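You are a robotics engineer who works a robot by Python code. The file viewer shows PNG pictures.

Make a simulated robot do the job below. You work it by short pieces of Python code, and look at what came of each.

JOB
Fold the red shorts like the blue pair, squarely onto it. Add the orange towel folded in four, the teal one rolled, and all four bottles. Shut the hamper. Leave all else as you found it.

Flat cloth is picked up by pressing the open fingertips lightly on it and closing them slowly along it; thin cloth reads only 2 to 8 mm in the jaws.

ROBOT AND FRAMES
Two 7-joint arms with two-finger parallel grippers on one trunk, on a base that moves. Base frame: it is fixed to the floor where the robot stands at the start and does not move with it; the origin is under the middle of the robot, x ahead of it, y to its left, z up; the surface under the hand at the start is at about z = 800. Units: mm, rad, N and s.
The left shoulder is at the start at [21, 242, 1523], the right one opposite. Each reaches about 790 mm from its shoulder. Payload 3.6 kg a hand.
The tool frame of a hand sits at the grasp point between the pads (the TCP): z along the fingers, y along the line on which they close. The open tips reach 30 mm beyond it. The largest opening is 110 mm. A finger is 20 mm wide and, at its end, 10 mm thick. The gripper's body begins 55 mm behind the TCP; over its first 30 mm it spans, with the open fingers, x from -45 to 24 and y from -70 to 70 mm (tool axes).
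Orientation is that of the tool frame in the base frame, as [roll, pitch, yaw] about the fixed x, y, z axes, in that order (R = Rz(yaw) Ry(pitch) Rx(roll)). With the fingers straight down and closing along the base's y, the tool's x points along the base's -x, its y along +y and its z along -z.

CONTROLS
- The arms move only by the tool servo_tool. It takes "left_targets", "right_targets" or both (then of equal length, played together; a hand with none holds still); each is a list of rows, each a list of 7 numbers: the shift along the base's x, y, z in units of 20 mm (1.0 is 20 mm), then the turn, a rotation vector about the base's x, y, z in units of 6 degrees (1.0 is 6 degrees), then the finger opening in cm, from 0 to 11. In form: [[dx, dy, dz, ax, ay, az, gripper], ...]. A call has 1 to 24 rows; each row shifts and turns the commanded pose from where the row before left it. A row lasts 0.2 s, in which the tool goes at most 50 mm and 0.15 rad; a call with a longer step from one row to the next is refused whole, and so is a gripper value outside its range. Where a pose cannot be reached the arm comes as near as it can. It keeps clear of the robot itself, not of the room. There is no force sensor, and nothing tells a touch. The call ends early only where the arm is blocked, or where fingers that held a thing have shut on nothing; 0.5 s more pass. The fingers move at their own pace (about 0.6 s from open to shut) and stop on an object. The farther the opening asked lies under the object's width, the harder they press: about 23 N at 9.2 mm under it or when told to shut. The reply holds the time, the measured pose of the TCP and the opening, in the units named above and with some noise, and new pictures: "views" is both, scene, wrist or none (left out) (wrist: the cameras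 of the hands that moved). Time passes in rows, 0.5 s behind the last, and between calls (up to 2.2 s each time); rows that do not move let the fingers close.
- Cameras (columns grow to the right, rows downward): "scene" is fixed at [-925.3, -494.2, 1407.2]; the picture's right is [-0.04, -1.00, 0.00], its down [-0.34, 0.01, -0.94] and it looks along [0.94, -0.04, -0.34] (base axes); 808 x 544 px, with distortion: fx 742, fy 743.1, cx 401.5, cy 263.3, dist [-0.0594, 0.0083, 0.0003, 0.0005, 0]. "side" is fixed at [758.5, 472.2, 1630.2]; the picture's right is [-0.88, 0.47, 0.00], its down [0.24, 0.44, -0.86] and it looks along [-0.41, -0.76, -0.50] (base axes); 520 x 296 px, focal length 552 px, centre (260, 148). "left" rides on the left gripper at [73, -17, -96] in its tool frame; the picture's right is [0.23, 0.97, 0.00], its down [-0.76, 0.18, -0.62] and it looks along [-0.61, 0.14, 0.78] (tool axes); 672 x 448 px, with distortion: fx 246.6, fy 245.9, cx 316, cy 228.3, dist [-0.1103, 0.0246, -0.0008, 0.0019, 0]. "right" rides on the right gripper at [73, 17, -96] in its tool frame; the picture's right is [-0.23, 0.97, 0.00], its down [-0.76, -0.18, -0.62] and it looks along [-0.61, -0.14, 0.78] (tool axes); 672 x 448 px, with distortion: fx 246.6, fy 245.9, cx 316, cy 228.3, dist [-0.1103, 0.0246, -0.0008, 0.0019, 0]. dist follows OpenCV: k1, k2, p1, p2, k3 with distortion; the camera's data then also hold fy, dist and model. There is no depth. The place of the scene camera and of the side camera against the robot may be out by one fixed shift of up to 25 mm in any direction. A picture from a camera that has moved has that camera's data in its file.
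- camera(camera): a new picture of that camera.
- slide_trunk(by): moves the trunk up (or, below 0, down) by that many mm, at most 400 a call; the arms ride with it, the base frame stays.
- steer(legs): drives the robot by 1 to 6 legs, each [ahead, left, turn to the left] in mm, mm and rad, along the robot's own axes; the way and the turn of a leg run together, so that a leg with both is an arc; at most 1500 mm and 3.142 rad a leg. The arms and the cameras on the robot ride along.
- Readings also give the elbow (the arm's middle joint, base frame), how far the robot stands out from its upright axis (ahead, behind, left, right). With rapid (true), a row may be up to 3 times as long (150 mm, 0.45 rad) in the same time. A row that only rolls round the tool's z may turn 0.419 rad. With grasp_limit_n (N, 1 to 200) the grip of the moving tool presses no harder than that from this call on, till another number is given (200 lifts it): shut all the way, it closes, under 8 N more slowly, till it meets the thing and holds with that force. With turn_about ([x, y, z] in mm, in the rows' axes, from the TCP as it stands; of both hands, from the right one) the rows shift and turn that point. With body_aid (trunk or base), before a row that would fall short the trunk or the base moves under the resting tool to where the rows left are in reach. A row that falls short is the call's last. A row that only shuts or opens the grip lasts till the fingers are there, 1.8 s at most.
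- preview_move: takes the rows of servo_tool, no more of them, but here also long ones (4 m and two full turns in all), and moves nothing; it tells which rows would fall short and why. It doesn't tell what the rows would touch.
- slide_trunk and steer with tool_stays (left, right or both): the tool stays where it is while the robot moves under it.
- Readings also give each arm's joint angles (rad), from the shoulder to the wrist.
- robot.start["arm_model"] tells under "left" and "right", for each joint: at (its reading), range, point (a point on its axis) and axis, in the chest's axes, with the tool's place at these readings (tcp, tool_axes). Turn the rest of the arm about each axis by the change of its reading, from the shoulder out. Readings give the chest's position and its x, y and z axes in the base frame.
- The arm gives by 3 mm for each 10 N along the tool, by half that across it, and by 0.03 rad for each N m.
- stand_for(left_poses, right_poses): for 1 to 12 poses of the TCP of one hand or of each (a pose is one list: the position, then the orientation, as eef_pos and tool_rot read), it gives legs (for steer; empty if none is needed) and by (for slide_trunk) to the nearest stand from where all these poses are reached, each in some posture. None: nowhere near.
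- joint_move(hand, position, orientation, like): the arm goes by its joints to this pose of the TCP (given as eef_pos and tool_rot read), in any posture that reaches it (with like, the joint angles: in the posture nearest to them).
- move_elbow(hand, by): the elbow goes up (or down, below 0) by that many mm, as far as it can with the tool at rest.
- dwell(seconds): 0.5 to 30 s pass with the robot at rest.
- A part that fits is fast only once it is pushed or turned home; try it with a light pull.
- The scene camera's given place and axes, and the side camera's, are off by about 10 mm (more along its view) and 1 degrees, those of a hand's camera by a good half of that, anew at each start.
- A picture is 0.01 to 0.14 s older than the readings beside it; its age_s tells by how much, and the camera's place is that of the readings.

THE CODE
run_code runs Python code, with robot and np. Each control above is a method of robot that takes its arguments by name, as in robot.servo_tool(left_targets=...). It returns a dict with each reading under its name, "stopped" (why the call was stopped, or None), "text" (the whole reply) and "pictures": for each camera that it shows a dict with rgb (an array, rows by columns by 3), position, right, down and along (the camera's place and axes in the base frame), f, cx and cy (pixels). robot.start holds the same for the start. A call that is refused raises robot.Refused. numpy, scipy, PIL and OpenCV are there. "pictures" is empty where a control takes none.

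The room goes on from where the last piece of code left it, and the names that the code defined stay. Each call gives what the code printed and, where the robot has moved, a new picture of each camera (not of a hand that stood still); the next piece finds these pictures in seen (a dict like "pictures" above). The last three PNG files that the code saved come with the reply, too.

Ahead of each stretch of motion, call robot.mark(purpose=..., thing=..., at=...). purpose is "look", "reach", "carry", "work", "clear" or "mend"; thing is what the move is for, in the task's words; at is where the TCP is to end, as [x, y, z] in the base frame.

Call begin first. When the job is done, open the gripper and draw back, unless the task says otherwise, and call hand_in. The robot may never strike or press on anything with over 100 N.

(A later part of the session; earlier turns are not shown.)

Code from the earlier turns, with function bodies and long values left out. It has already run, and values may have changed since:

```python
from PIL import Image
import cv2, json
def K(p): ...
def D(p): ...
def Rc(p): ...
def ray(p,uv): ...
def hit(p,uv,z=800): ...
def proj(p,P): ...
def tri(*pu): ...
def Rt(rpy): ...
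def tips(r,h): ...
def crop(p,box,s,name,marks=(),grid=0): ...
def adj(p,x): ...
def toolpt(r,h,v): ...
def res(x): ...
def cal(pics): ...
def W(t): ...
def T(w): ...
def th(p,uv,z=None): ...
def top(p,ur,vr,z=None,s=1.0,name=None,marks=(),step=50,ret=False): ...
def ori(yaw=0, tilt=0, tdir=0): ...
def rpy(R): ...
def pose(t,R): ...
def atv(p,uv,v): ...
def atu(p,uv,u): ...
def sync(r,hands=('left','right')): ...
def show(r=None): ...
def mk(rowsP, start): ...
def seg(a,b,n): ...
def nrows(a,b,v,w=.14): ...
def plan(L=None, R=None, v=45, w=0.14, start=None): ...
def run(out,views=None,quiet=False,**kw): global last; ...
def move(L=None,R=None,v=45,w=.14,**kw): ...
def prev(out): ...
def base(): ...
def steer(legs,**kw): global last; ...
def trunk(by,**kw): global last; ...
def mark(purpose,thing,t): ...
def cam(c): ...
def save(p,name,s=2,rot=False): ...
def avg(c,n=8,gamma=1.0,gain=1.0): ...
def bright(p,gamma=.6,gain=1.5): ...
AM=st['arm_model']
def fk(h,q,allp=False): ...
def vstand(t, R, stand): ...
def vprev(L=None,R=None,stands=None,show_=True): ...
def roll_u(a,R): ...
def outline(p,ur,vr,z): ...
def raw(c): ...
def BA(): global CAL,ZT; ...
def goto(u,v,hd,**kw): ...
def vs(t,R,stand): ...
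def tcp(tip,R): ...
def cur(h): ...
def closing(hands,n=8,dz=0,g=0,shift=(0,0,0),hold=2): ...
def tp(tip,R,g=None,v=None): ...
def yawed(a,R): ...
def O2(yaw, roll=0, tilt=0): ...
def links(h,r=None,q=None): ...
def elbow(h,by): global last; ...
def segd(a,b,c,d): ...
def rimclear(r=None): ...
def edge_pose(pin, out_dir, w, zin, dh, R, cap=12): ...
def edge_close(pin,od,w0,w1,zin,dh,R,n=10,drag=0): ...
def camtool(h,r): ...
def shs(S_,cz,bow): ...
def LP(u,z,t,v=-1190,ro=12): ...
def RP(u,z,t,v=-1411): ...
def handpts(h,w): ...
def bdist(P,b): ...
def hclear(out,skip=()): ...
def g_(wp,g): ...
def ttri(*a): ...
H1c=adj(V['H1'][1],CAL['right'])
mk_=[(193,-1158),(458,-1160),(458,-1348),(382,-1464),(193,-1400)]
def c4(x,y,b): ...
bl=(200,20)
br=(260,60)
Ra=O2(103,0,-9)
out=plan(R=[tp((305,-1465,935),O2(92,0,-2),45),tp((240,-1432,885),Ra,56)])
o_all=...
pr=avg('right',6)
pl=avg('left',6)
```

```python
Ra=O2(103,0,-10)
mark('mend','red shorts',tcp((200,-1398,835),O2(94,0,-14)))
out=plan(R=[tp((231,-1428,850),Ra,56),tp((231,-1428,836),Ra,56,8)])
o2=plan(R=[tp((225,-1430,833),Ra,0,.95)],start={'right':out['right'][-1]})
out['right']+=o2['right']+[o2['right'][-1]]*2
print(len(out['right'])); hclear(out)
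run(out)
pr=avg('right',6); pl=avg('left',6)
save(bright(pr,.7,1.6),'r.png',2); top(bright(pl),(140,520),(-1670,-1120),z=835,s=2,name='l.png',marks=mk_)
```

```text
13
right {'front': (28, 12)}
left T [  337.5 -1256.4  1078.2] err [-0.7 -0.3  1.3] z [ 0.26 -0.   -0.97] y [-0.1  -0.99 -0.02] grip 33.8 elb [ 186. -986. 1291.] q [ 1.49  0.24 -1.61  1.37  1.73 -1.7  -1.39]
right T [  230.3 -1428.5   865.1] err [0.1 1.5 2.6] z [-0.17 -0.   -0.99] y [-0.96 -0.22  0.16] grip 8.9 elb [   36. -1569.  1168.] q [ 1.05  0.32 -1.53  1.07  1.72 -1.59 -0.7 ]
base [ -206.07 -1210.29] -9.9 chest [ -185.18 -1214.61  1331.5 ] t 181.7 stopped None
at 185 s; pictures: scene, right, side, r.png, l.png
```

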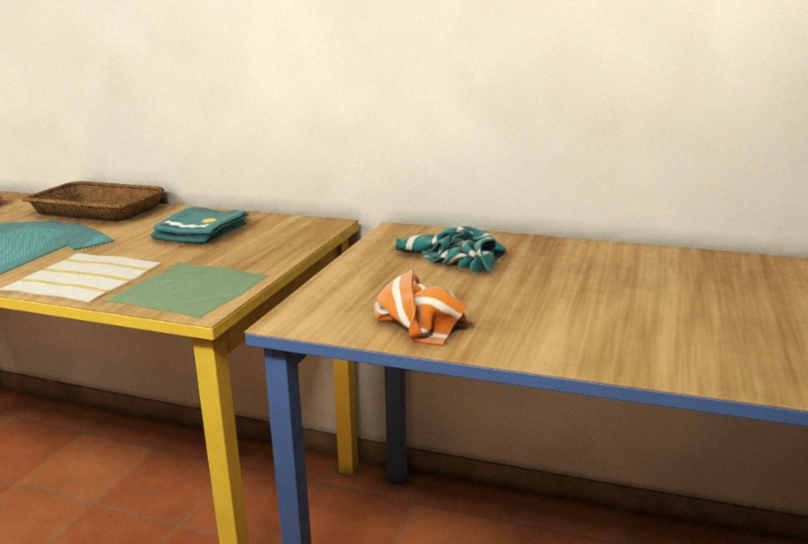

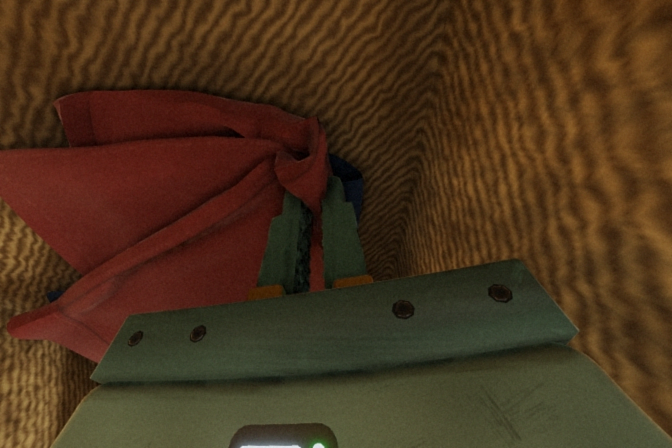

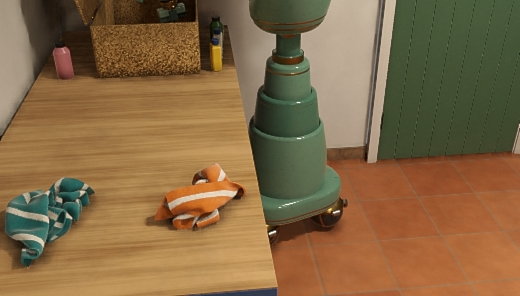

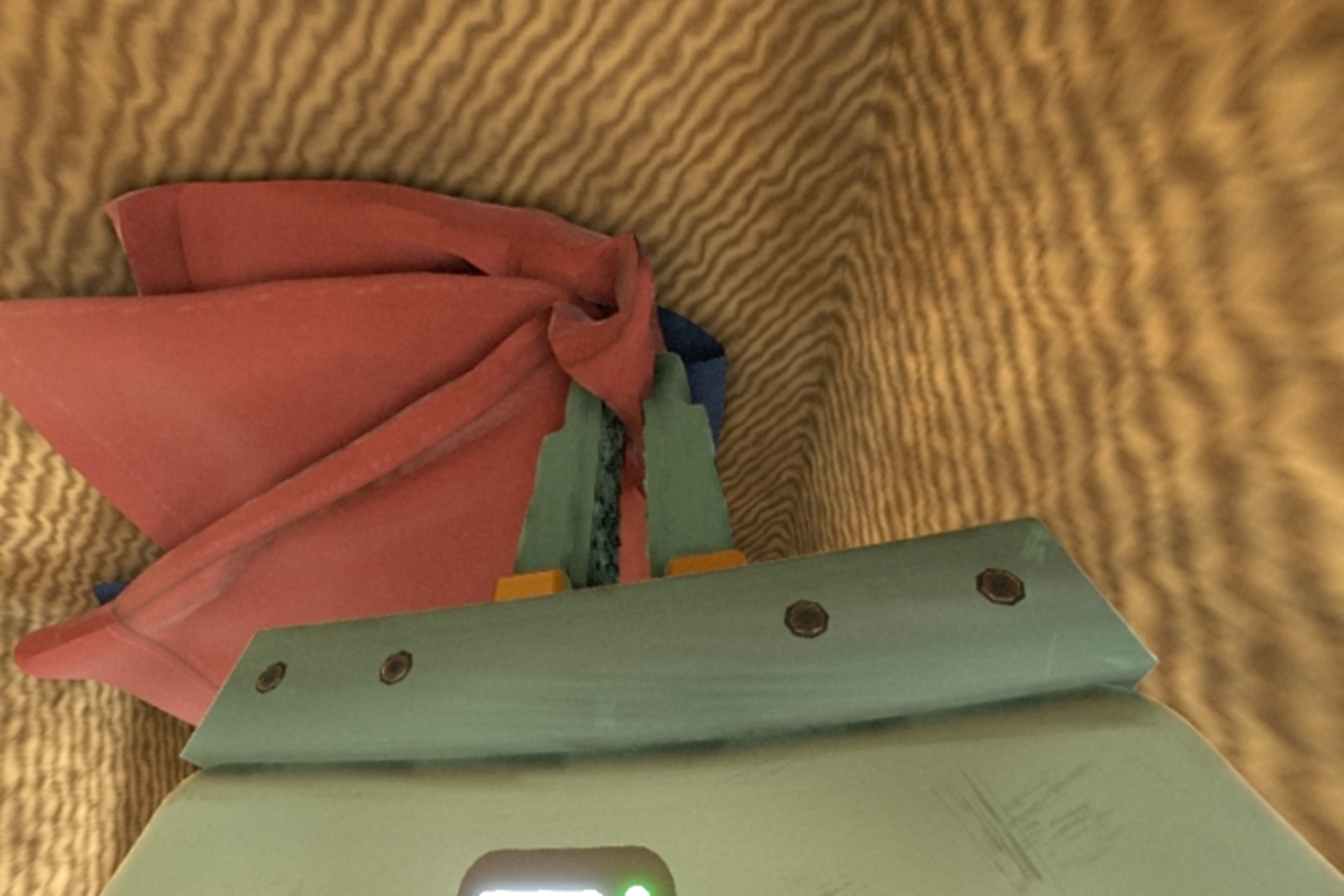

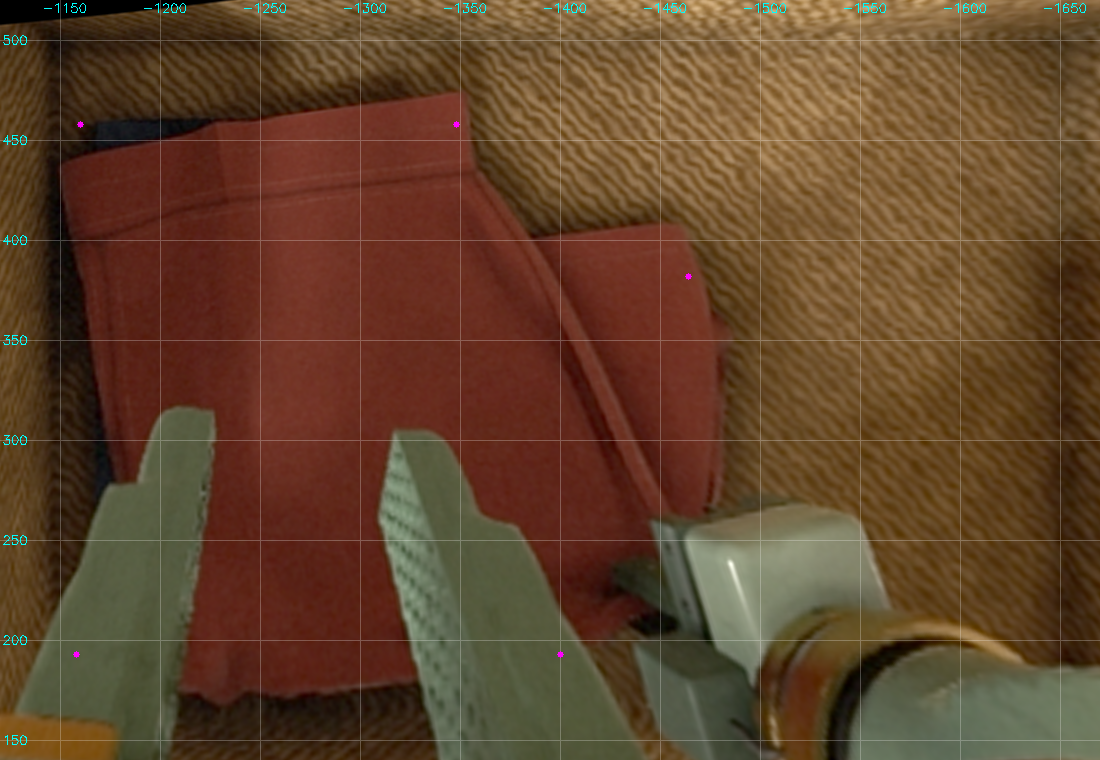

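```python
out=plan(R=[tp((206,-1398,837),O2(93,0,-13),0,7)])
hclear(out); run(out); rimclear()
pr=avg('right',6); pl=avg('left',6)
save(bright(pr,.7,1.6),'r.png',2); top(bright(pl),(140,520),(-1670,-1120),z=835,s=2,name='l.png',marks=mk_)
```

```text
right {'front': (16, 5)}
left T [  337.5 -1256.6  1078.2] err [-0.7 -0.5  1.3] z [ 0.26 -0.   -0.97] y [-0.1  -0.99 -0.02] grip 33.8 elb [ 186. -986. 1291.] q [ 1.49  0.24 -1.61  1.37  1.72 -1.7  -1.39]
right T [  212.7 -1398.1   868.4] err [-0.  -0.1  2.2] z [-0.22 -0.   -0.98] y [-0.97 -0.05  0.22] grip 8.7 elb [   42. -1557.  1171.] q [ 1.07  0.28 -1.59  1.11  1.79 -1.63 -0.43]
base [ -206.17 -1210.33] -9.9 chest [ -185.21 -1214.83  1332.2 ] t 186.4 stopped None
left rim dist: upper 328 fore 281 wrist 255
right rim dist: upper 203 fore 107 wrist 100
at 187 s; pictures: scene, right, side, r.png, l.png
```

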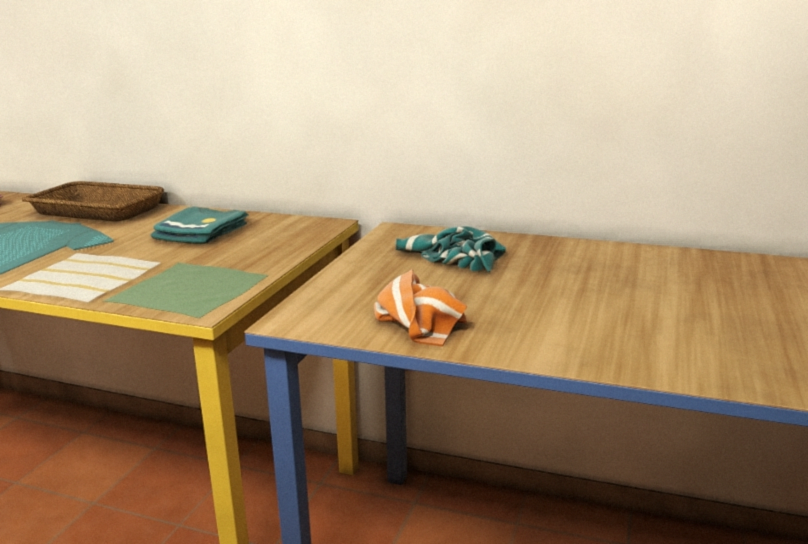

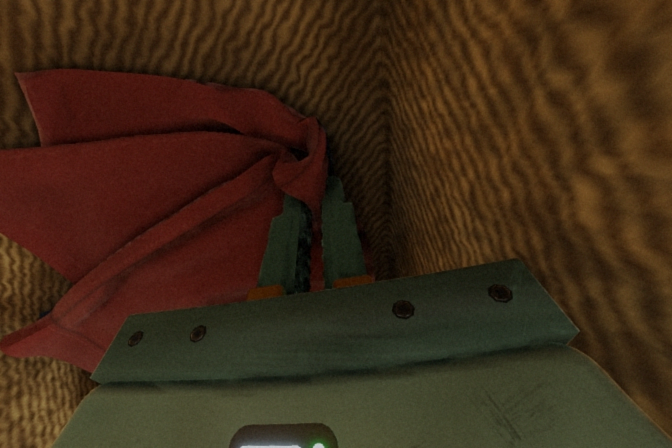

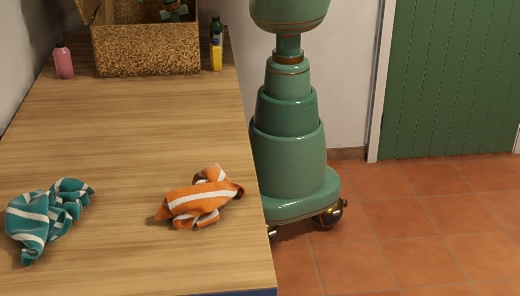

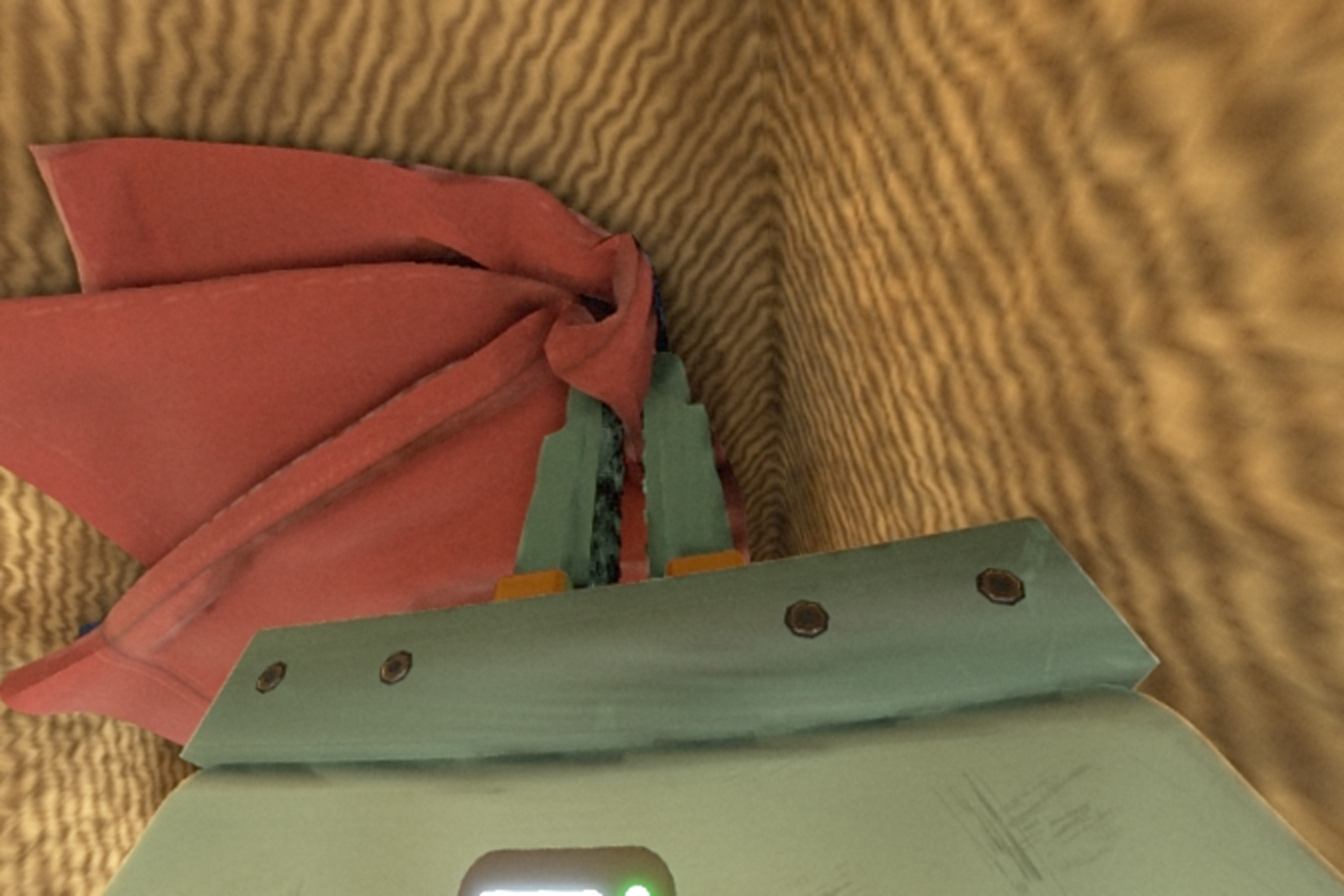

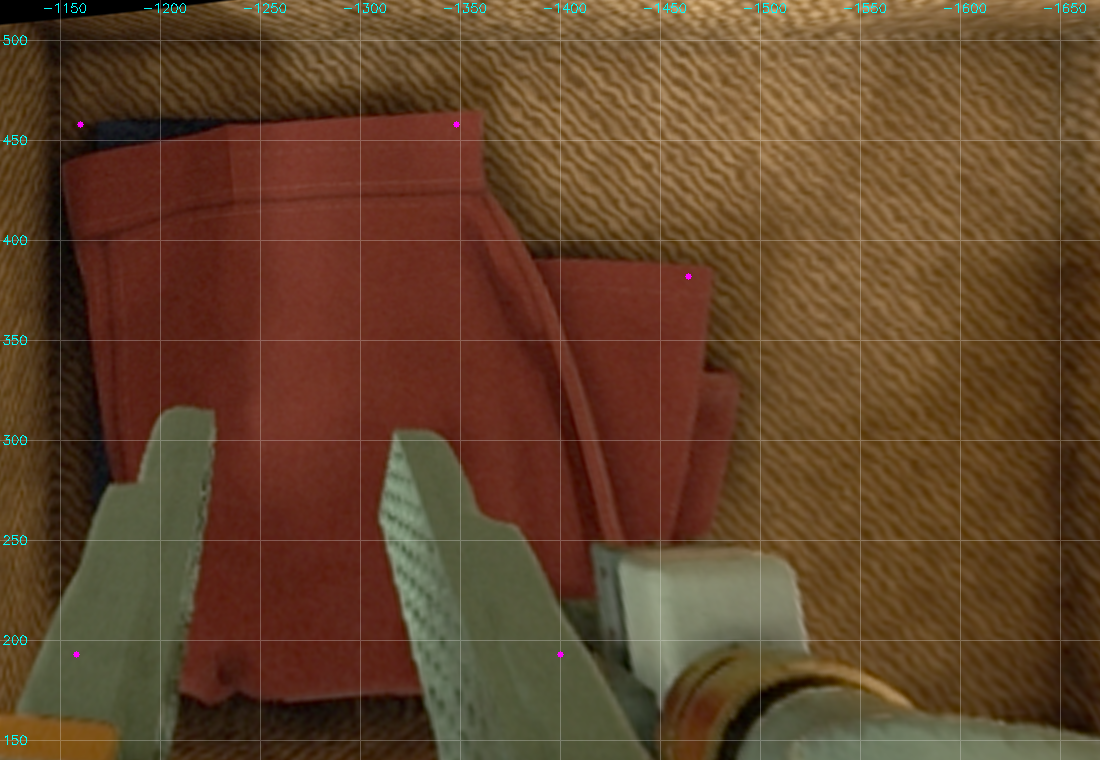

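```python
mark('clear','red shorts',tcp((300,-1440,1045),O2(70,0,5)))
out=plan(R=[tp((214,-1398,837),O2(93,0,-13),36,3),tp((240,-1402,900),O2(93,0,-8),40),tp((300,-1440,1045),O2(80,0,5),40)])
hclear(out); prev(out); run(out); rimclear()
pr=avg('right',6); pl=avg('left',6)
top(bright(pr),(140,520),(-1670,-1120),z=835,s=2,name='r.png',marks=mk_); top(bright(pl),(140,520),(-1670,-1120),z=835,s=2,name='l.png',marks=mk_)
```

```text
right {'front': (19, 0)}
every row is in reach
left T [  337.4 -1256.7  1078.2] err [-0.8 -0.5  1.3] z [ 0.26 -0.   -0.97] y [-0.1  -0.99 -0.02] grip 33.8 elb [ 186. -986. 1291.] q [ 1.49  0.24 -1.61  1.37  1.72 -1.7  -1.39]
right T [  297.1 -1438.9  1075.9] err [-0.3  1.1  1. ] z [ 0.09 -0.01 -1.  ] y [-0.98  0.17 -0.09] grip 39.5 elb [   55. -1620.  1279.] q [ 1.43  0.47 -1.49  1.43  1.89 -1.79 -0.06]
base [ -206.17 -1210.33] -9.9 chest [ -185.26 -1214.96  1332.2 ] t 189.6 stopped None
left rim dist: upper 327 fore 280 wrist 254
right rim dist: upper 298 fore 278 wrist 261
at 190 s; pictures: scene, right, side, r.png, l.png
```

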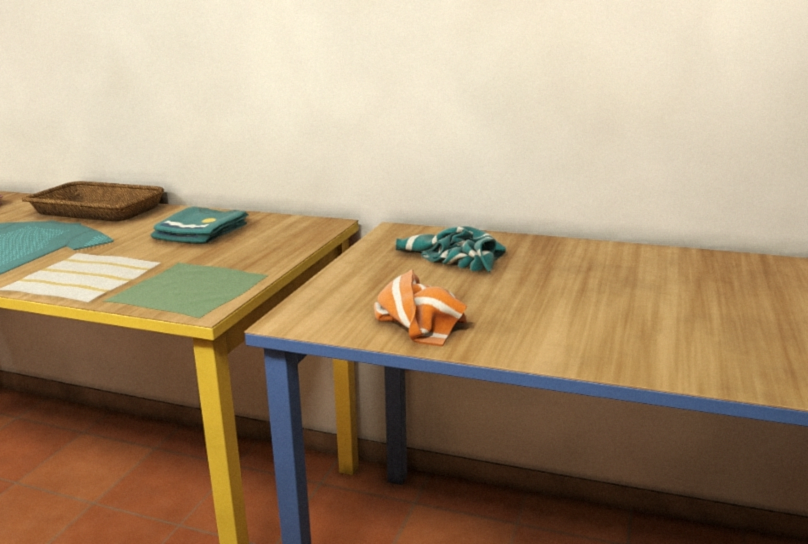

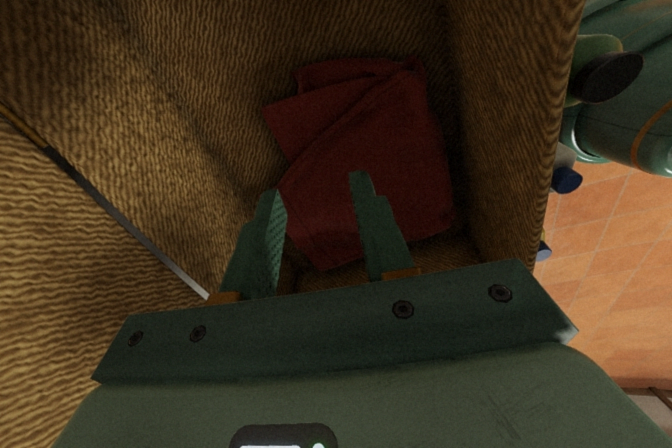

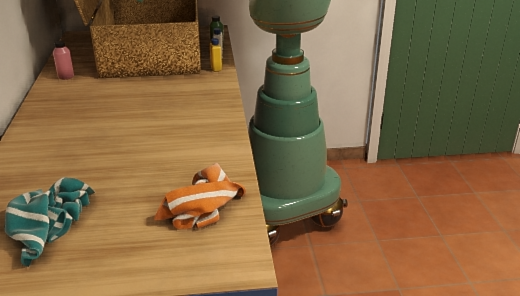

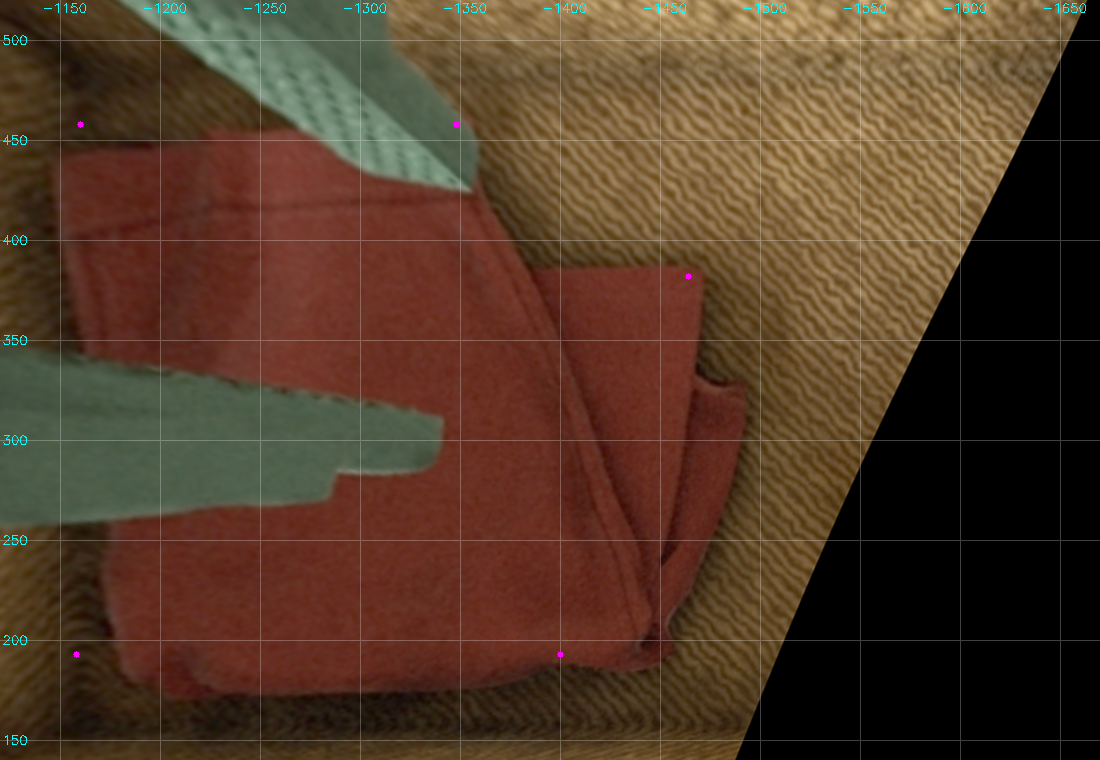

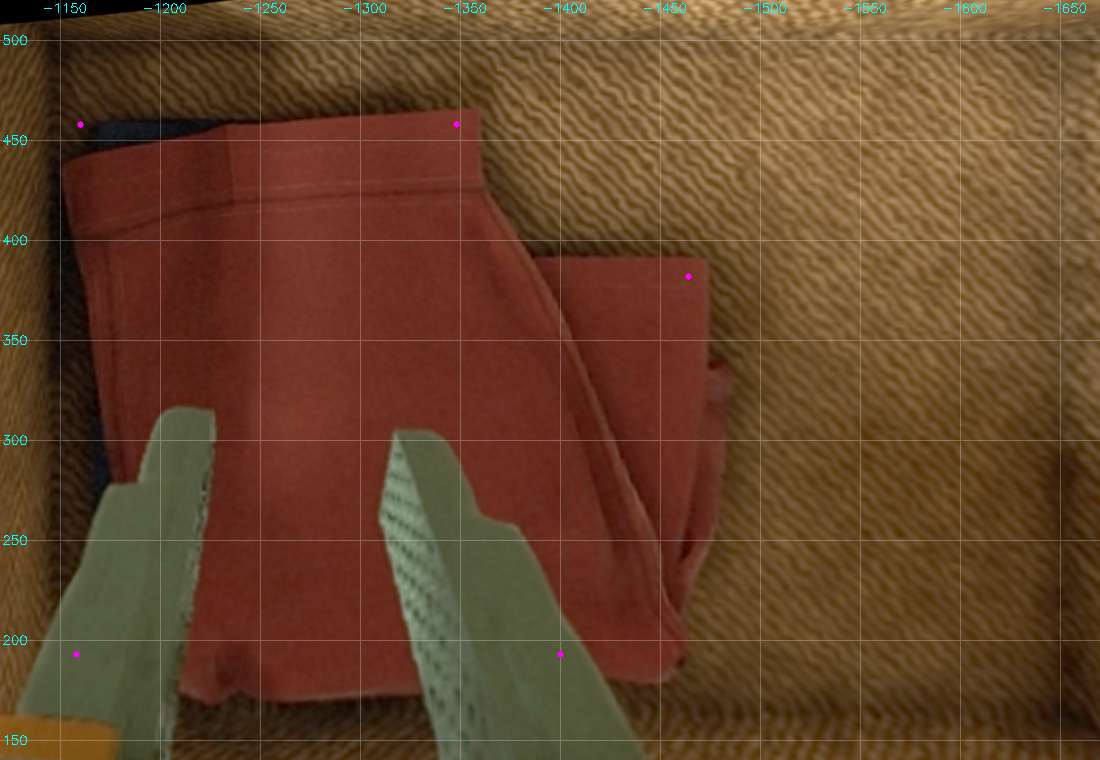

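```python
SC=avg('scene',24); SD=avg('side',24)
crop(SC,(360,255,480,360),9,'a.png',grid=10)
crop(SD,(140,150,260,245),9,'b.png',grid=10)
a=SC['rgb'][215:280,385:515]; b=SD['rgb'][165:275,0:110]
a=cv2.resize(a,None,fx=8,fy=8,interpolation=cv2.INTER_CUBIC); b=cv2.resize(b,None,fx=7,fy=7,interpolation=cv2.INTER_CUBIC)
c=np.zeros((a.shape[0]+b.shape[0],a.shape[1],3),np.uint8); c[:a.shape[0]]=a; c[a.shape[0]:,:b.shape[1]]=b
Image.fromarray(c).save('c.png'); print(T(SC['position']),T(SD['position']))
```

```text
[-1080.29  -696.38  1391.88] [ 124.06  812.44 1608.1 ]
at 190 s; pictures: a.png, b.png, c.png
```

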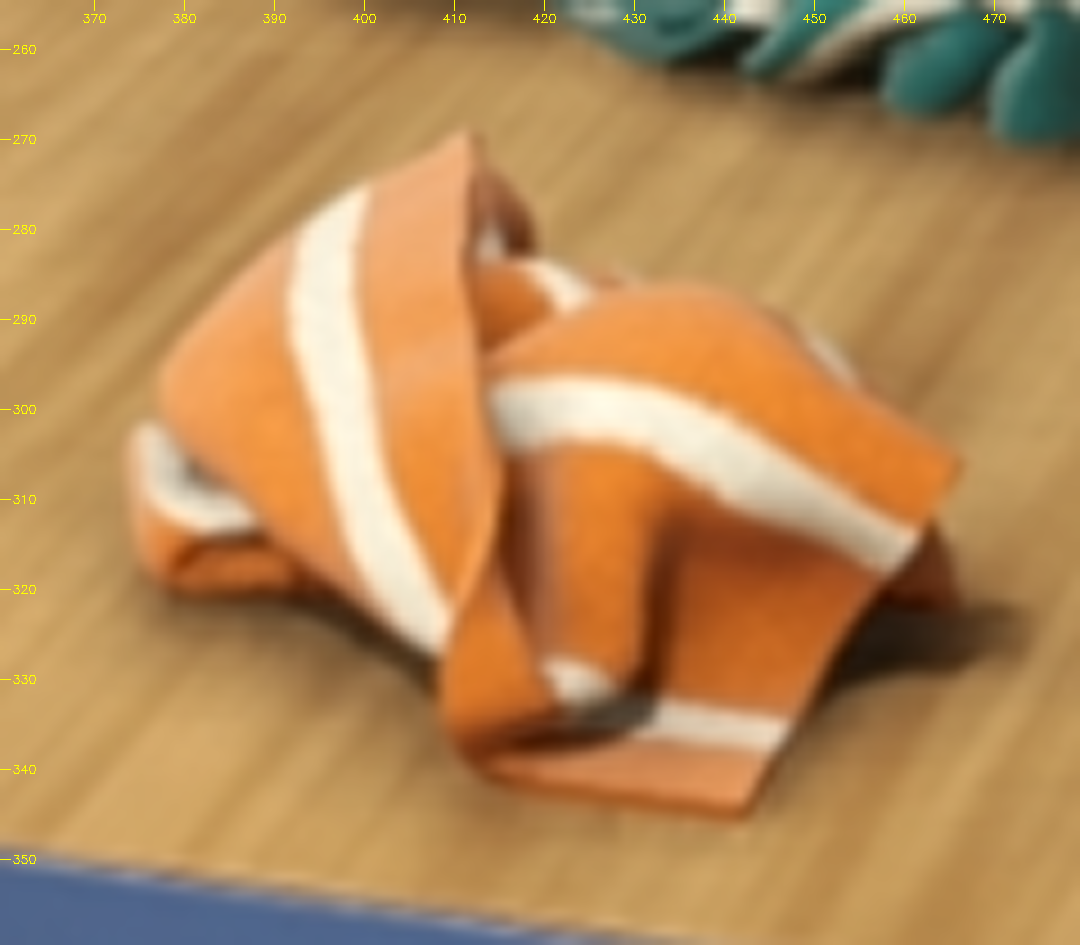

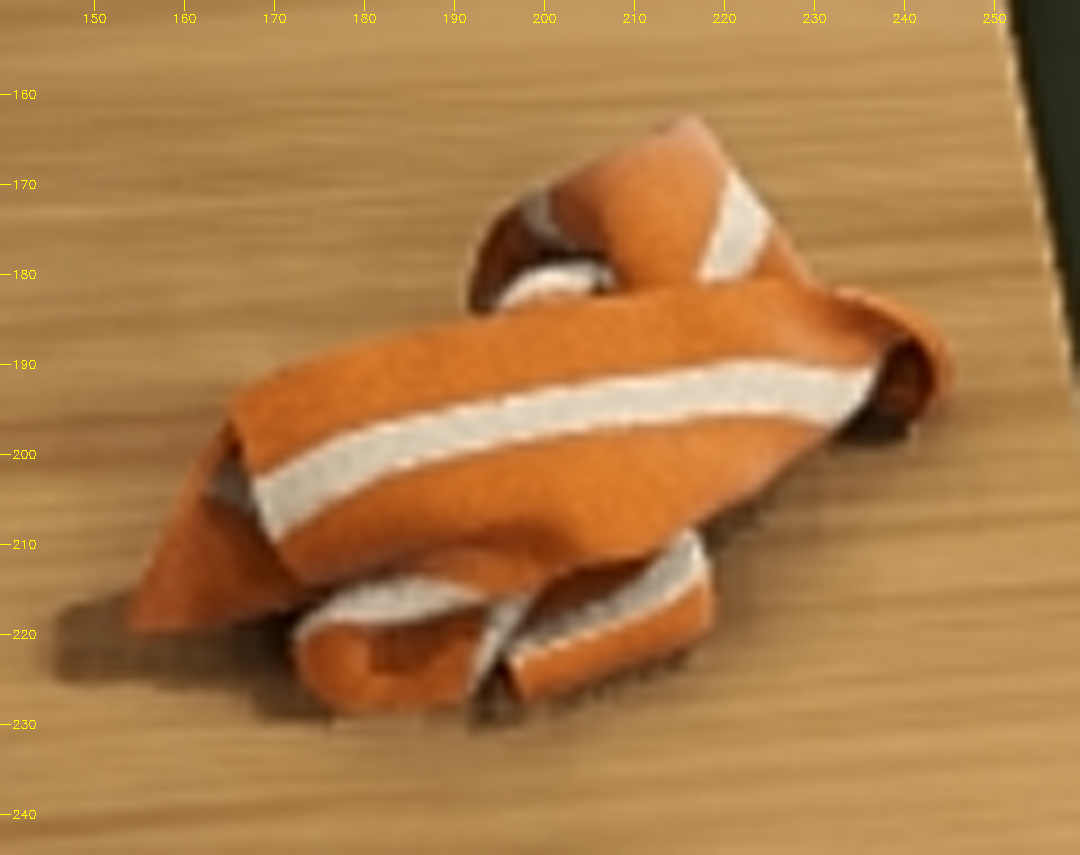

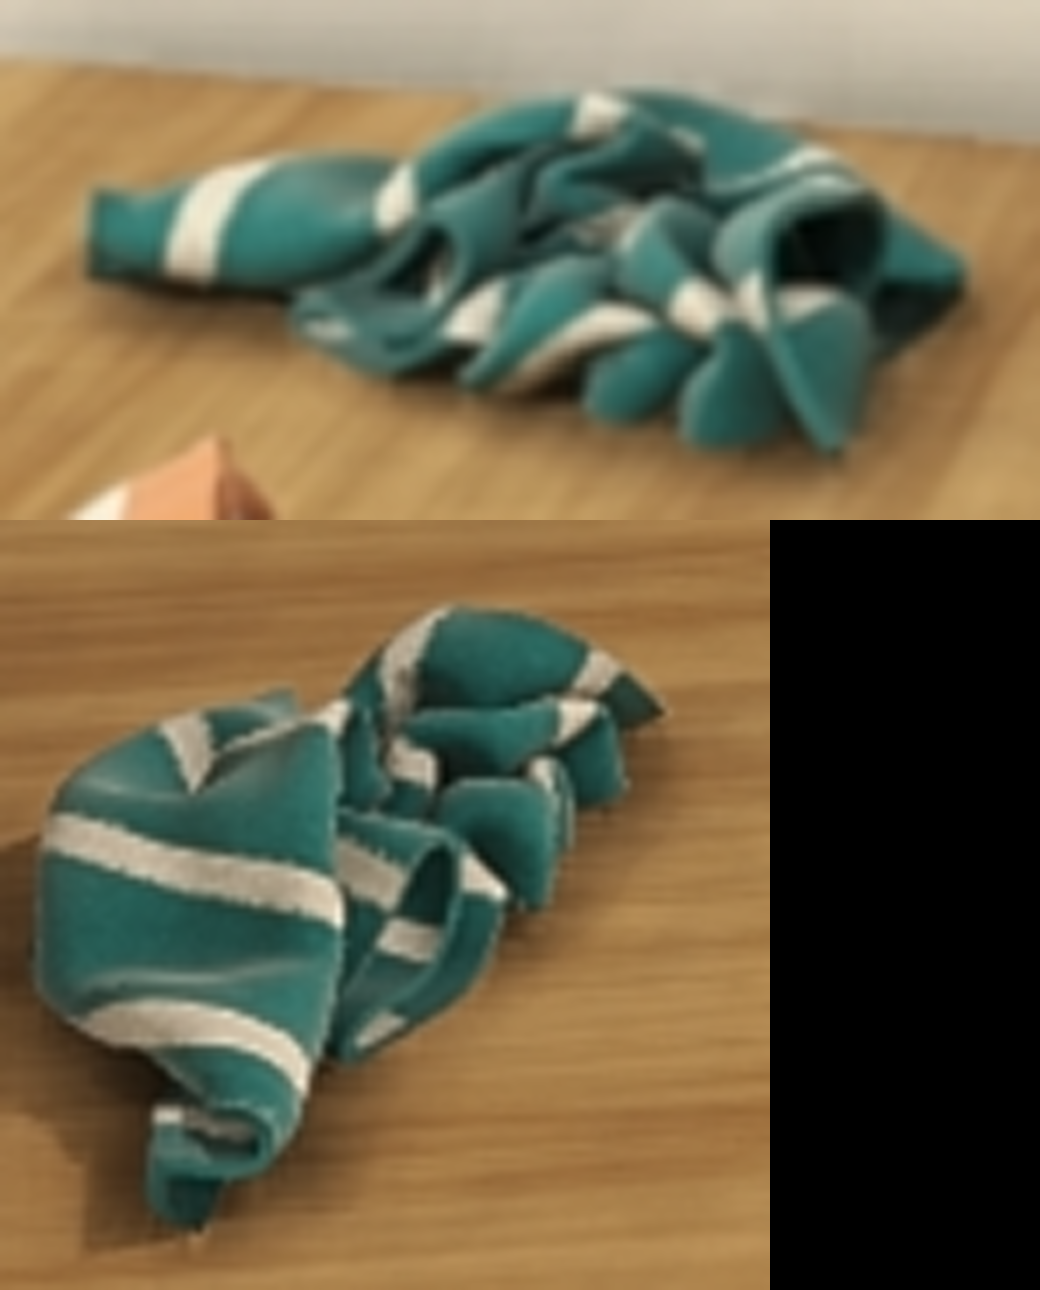

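```python
for h in('left','right'): print(h,[(np.round(j['range'],2).tolist()) for j in AM[h]['joints']] if 'joints' in AM[h] else AM[h].keys())
mark('reach','orange towel',(320,-340,1078))
goto(-225,-390,0)
pl=avg('left',8); pr=avg('right',8); OL1,OR1=pl,pr
save(pl,'l.png',2); save(pr,'r.png',2)
```

```text
left dict_keys(['at', 'range', 'point', 'axis', 'slides', 'tcp', 'tool_axes'])
right dict_keys(['at', 'range', 'point', 'axis', 'slides', 'tcp', 'tool_axes'])
left T [ 316.4 -335.1 1078.1] err [0. 0. 0.] z [ 0.25  0.04 -0.97] y [ 0.07 -1.   -0.03] grip 33.8 elb [ 119.  -96. 1291.] q [ 1.49  0.24 -1.61  1.37  1.72 -1.7  -1.39]
right T [ 308.3 -521.8 1075.6] err [0. 0. 0.] z [ 0.09  0.01 -1.  ] y [-1.   -0.   -0.09] grip 39.5 elb [ 101. -741. 1279.] q [ 1.43  0.47 -1.49  1.43  1.89 -1.79 -0.06]
base [-220.02 -381.01] 0.2 chest [-205.52 -385.45 1332.  ] t 195.0 stopped None
at 195 s; pictures: scene, right, left, side, l.png, r.png
```

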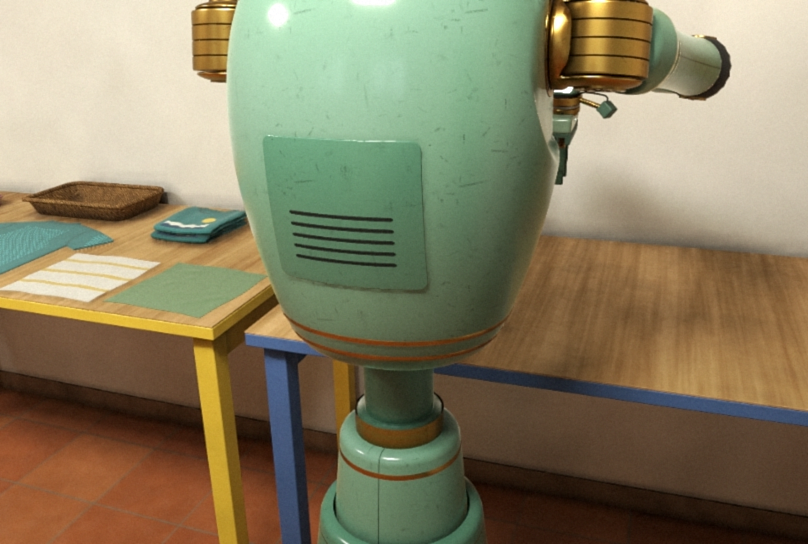

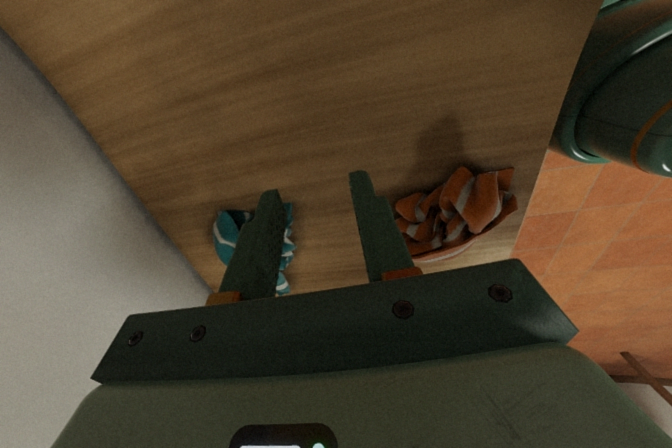

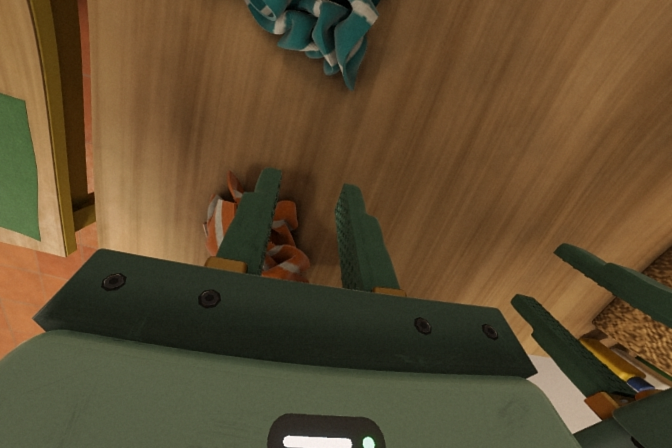

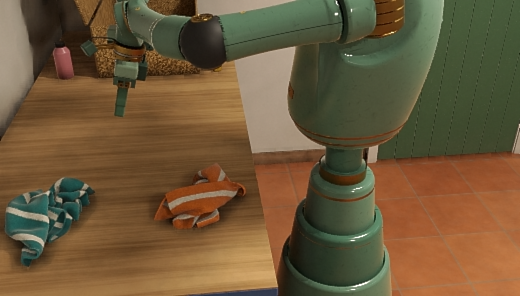

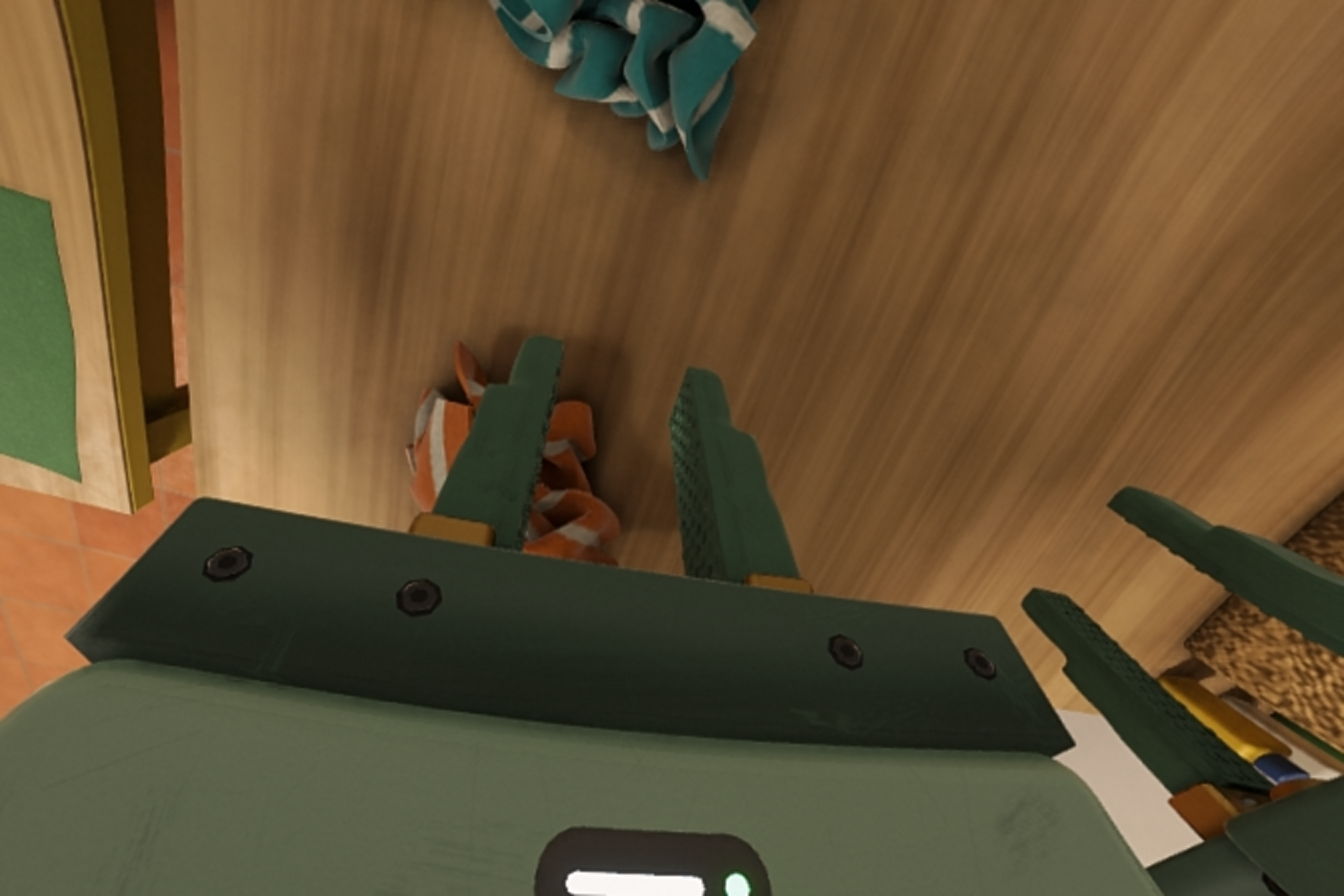

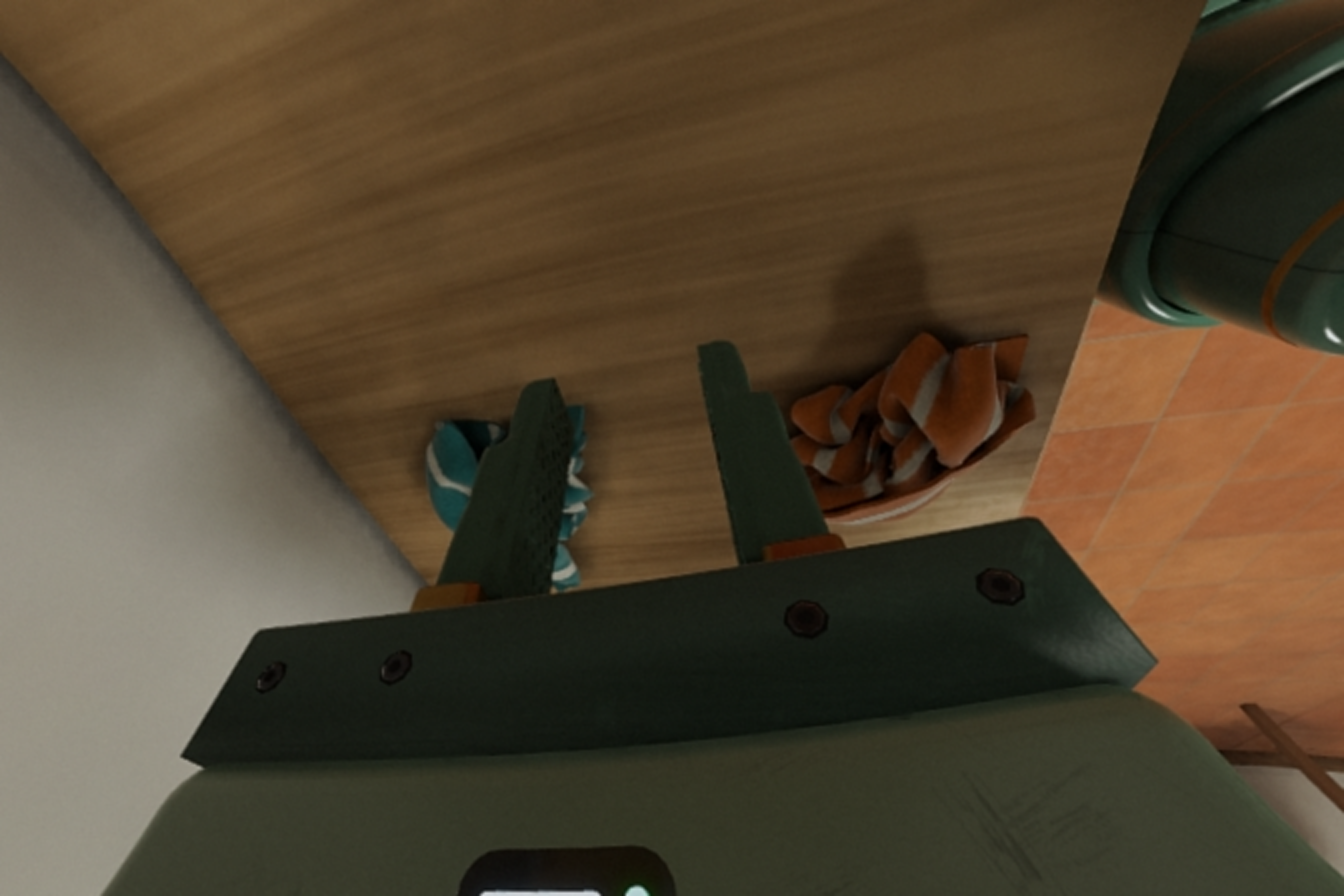

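```python
print(np.round(AM['left']['range'],2).tolist(), np.round(AM['right']['range'],2).tolist())
pl=avg('left',20); pr=avg('right',20); OL1,OR1=pl,pr
crop(bright(pl,.65,1.7),(190,160,320,290),8,'l.png',grid=10)
crop(bright(pr,.65,2.2),(385,155,525,275),8,'r.png',grid=10)
print(T(pl['position']),T(pr['position']))
print('B',ttri((pl,(230,171)),(SD,(153.5,219))))
print('A',th(pr,(513.5,167.5),799),th(SC,(442.5,344.5),799))
print('peak',ttri((SC,(411.5,269.5)),(SD,(165,194))))
```

```text
[[-1.15, 2.97], [-0.4, 2.57], [-2.57, 2.57], [0.03, 2.51], [-2.86, 2.86], [-2.86, 2.86], [-3.0, 3.0]] [[-1.15, 2.97], [-0.4, 2.57], [-2.57, 2.57], [0.03, 2.51], [-2.86, 2.86], [-2.86, 2.86], [-3.0, 3.0]]
[ 357.13 -322.44 1186.14] [ 282.65 -595.3  1165.05]
B (array([ 260.2, -234.4,  811. ]), [0.5, 0.5])
A [[  45.93 -367.23  799.  ]] [[  52.26 -368.72  799.  ]]
peak (array([ 228.7, -254.3,  864.7]), [1.2, 1.2])
at 195 s; pictures: l.png, r.png
```

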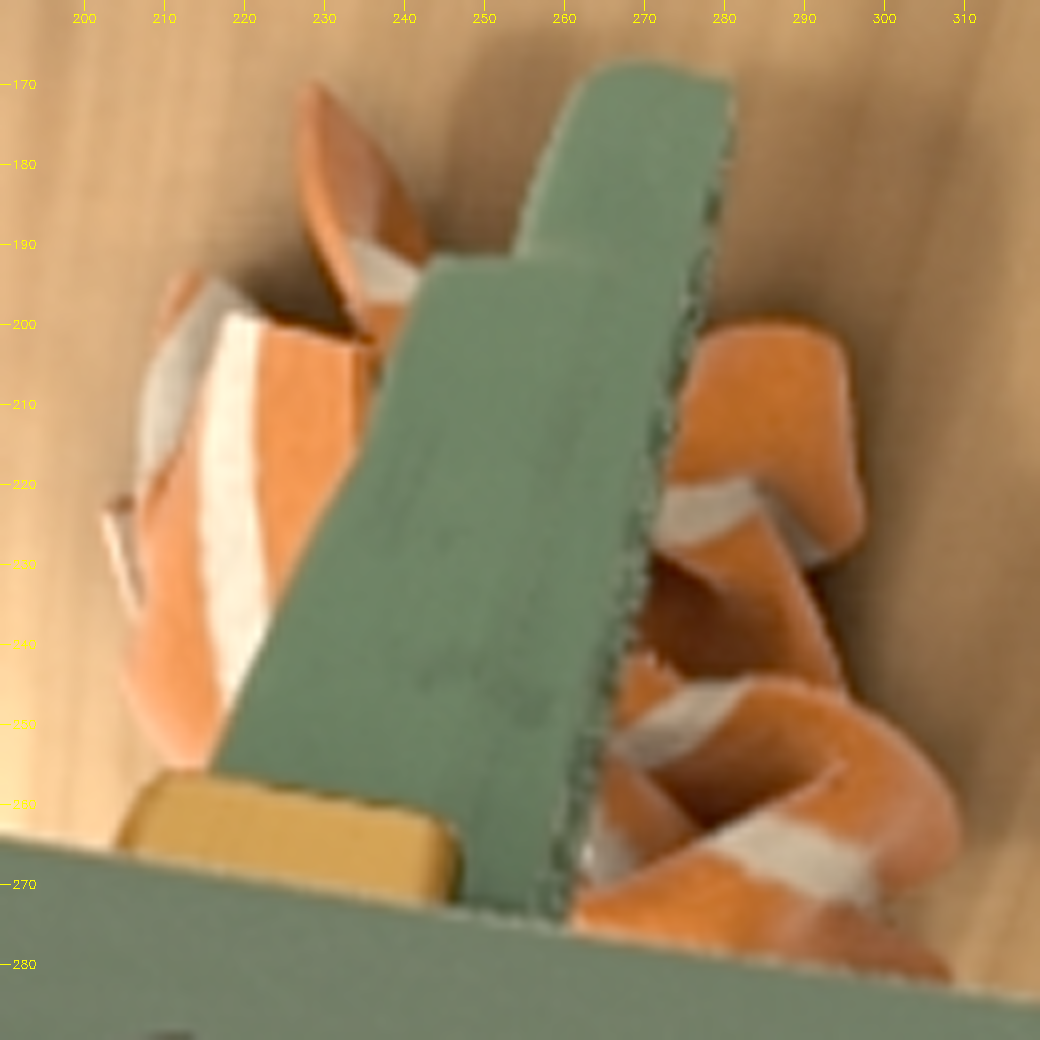

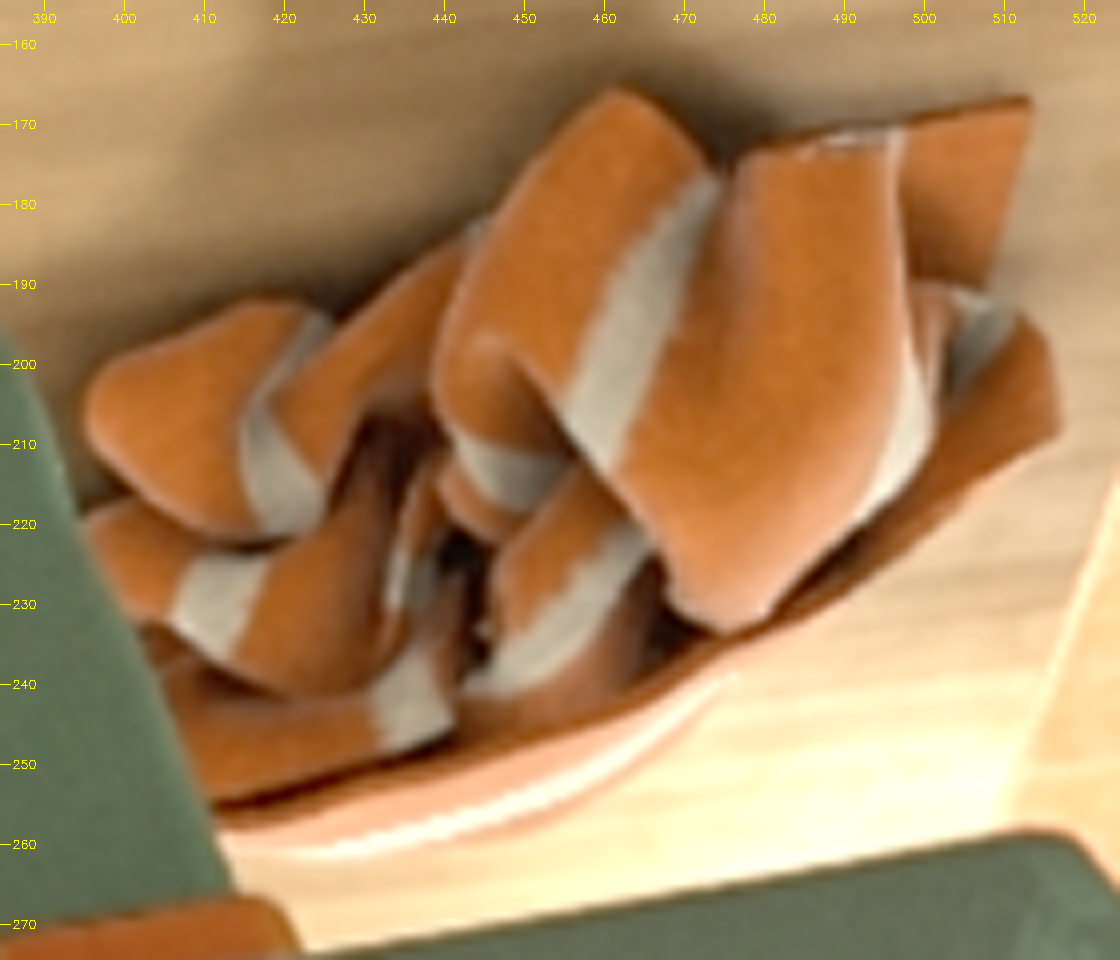

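```python
print('stripe end',ttri((OL1,(220,199)),(SD,(169,206))),'peak',ttri((OL1,(234,202)),(SD,(165,194)),(SC,(411.5,269.5))))
RA=O2(90,0,0); RB=O2(184,0,0)
out=plan(L=[tp((235,-250,915),RB,50)],R=[tp((74,-352,890),RA,46)])
prev(out)
prev(plan(L=[tp((235,-250,915),RB,50),tp((220,-250,845),RB,50)],R=[tp((74,-352,890),RA,46),tp((76,-350,799),RA,46)]))
```

```text
stripe end (array([ 223.2, -235.2,  843.9]), [2.1, 2.1]) peak (array([ 230.7, -256.3,  862.9]), [3.5, 1.9, 3.3])
every row is in reach
every row is in reach
at 195 s; pictures: scene, side
```

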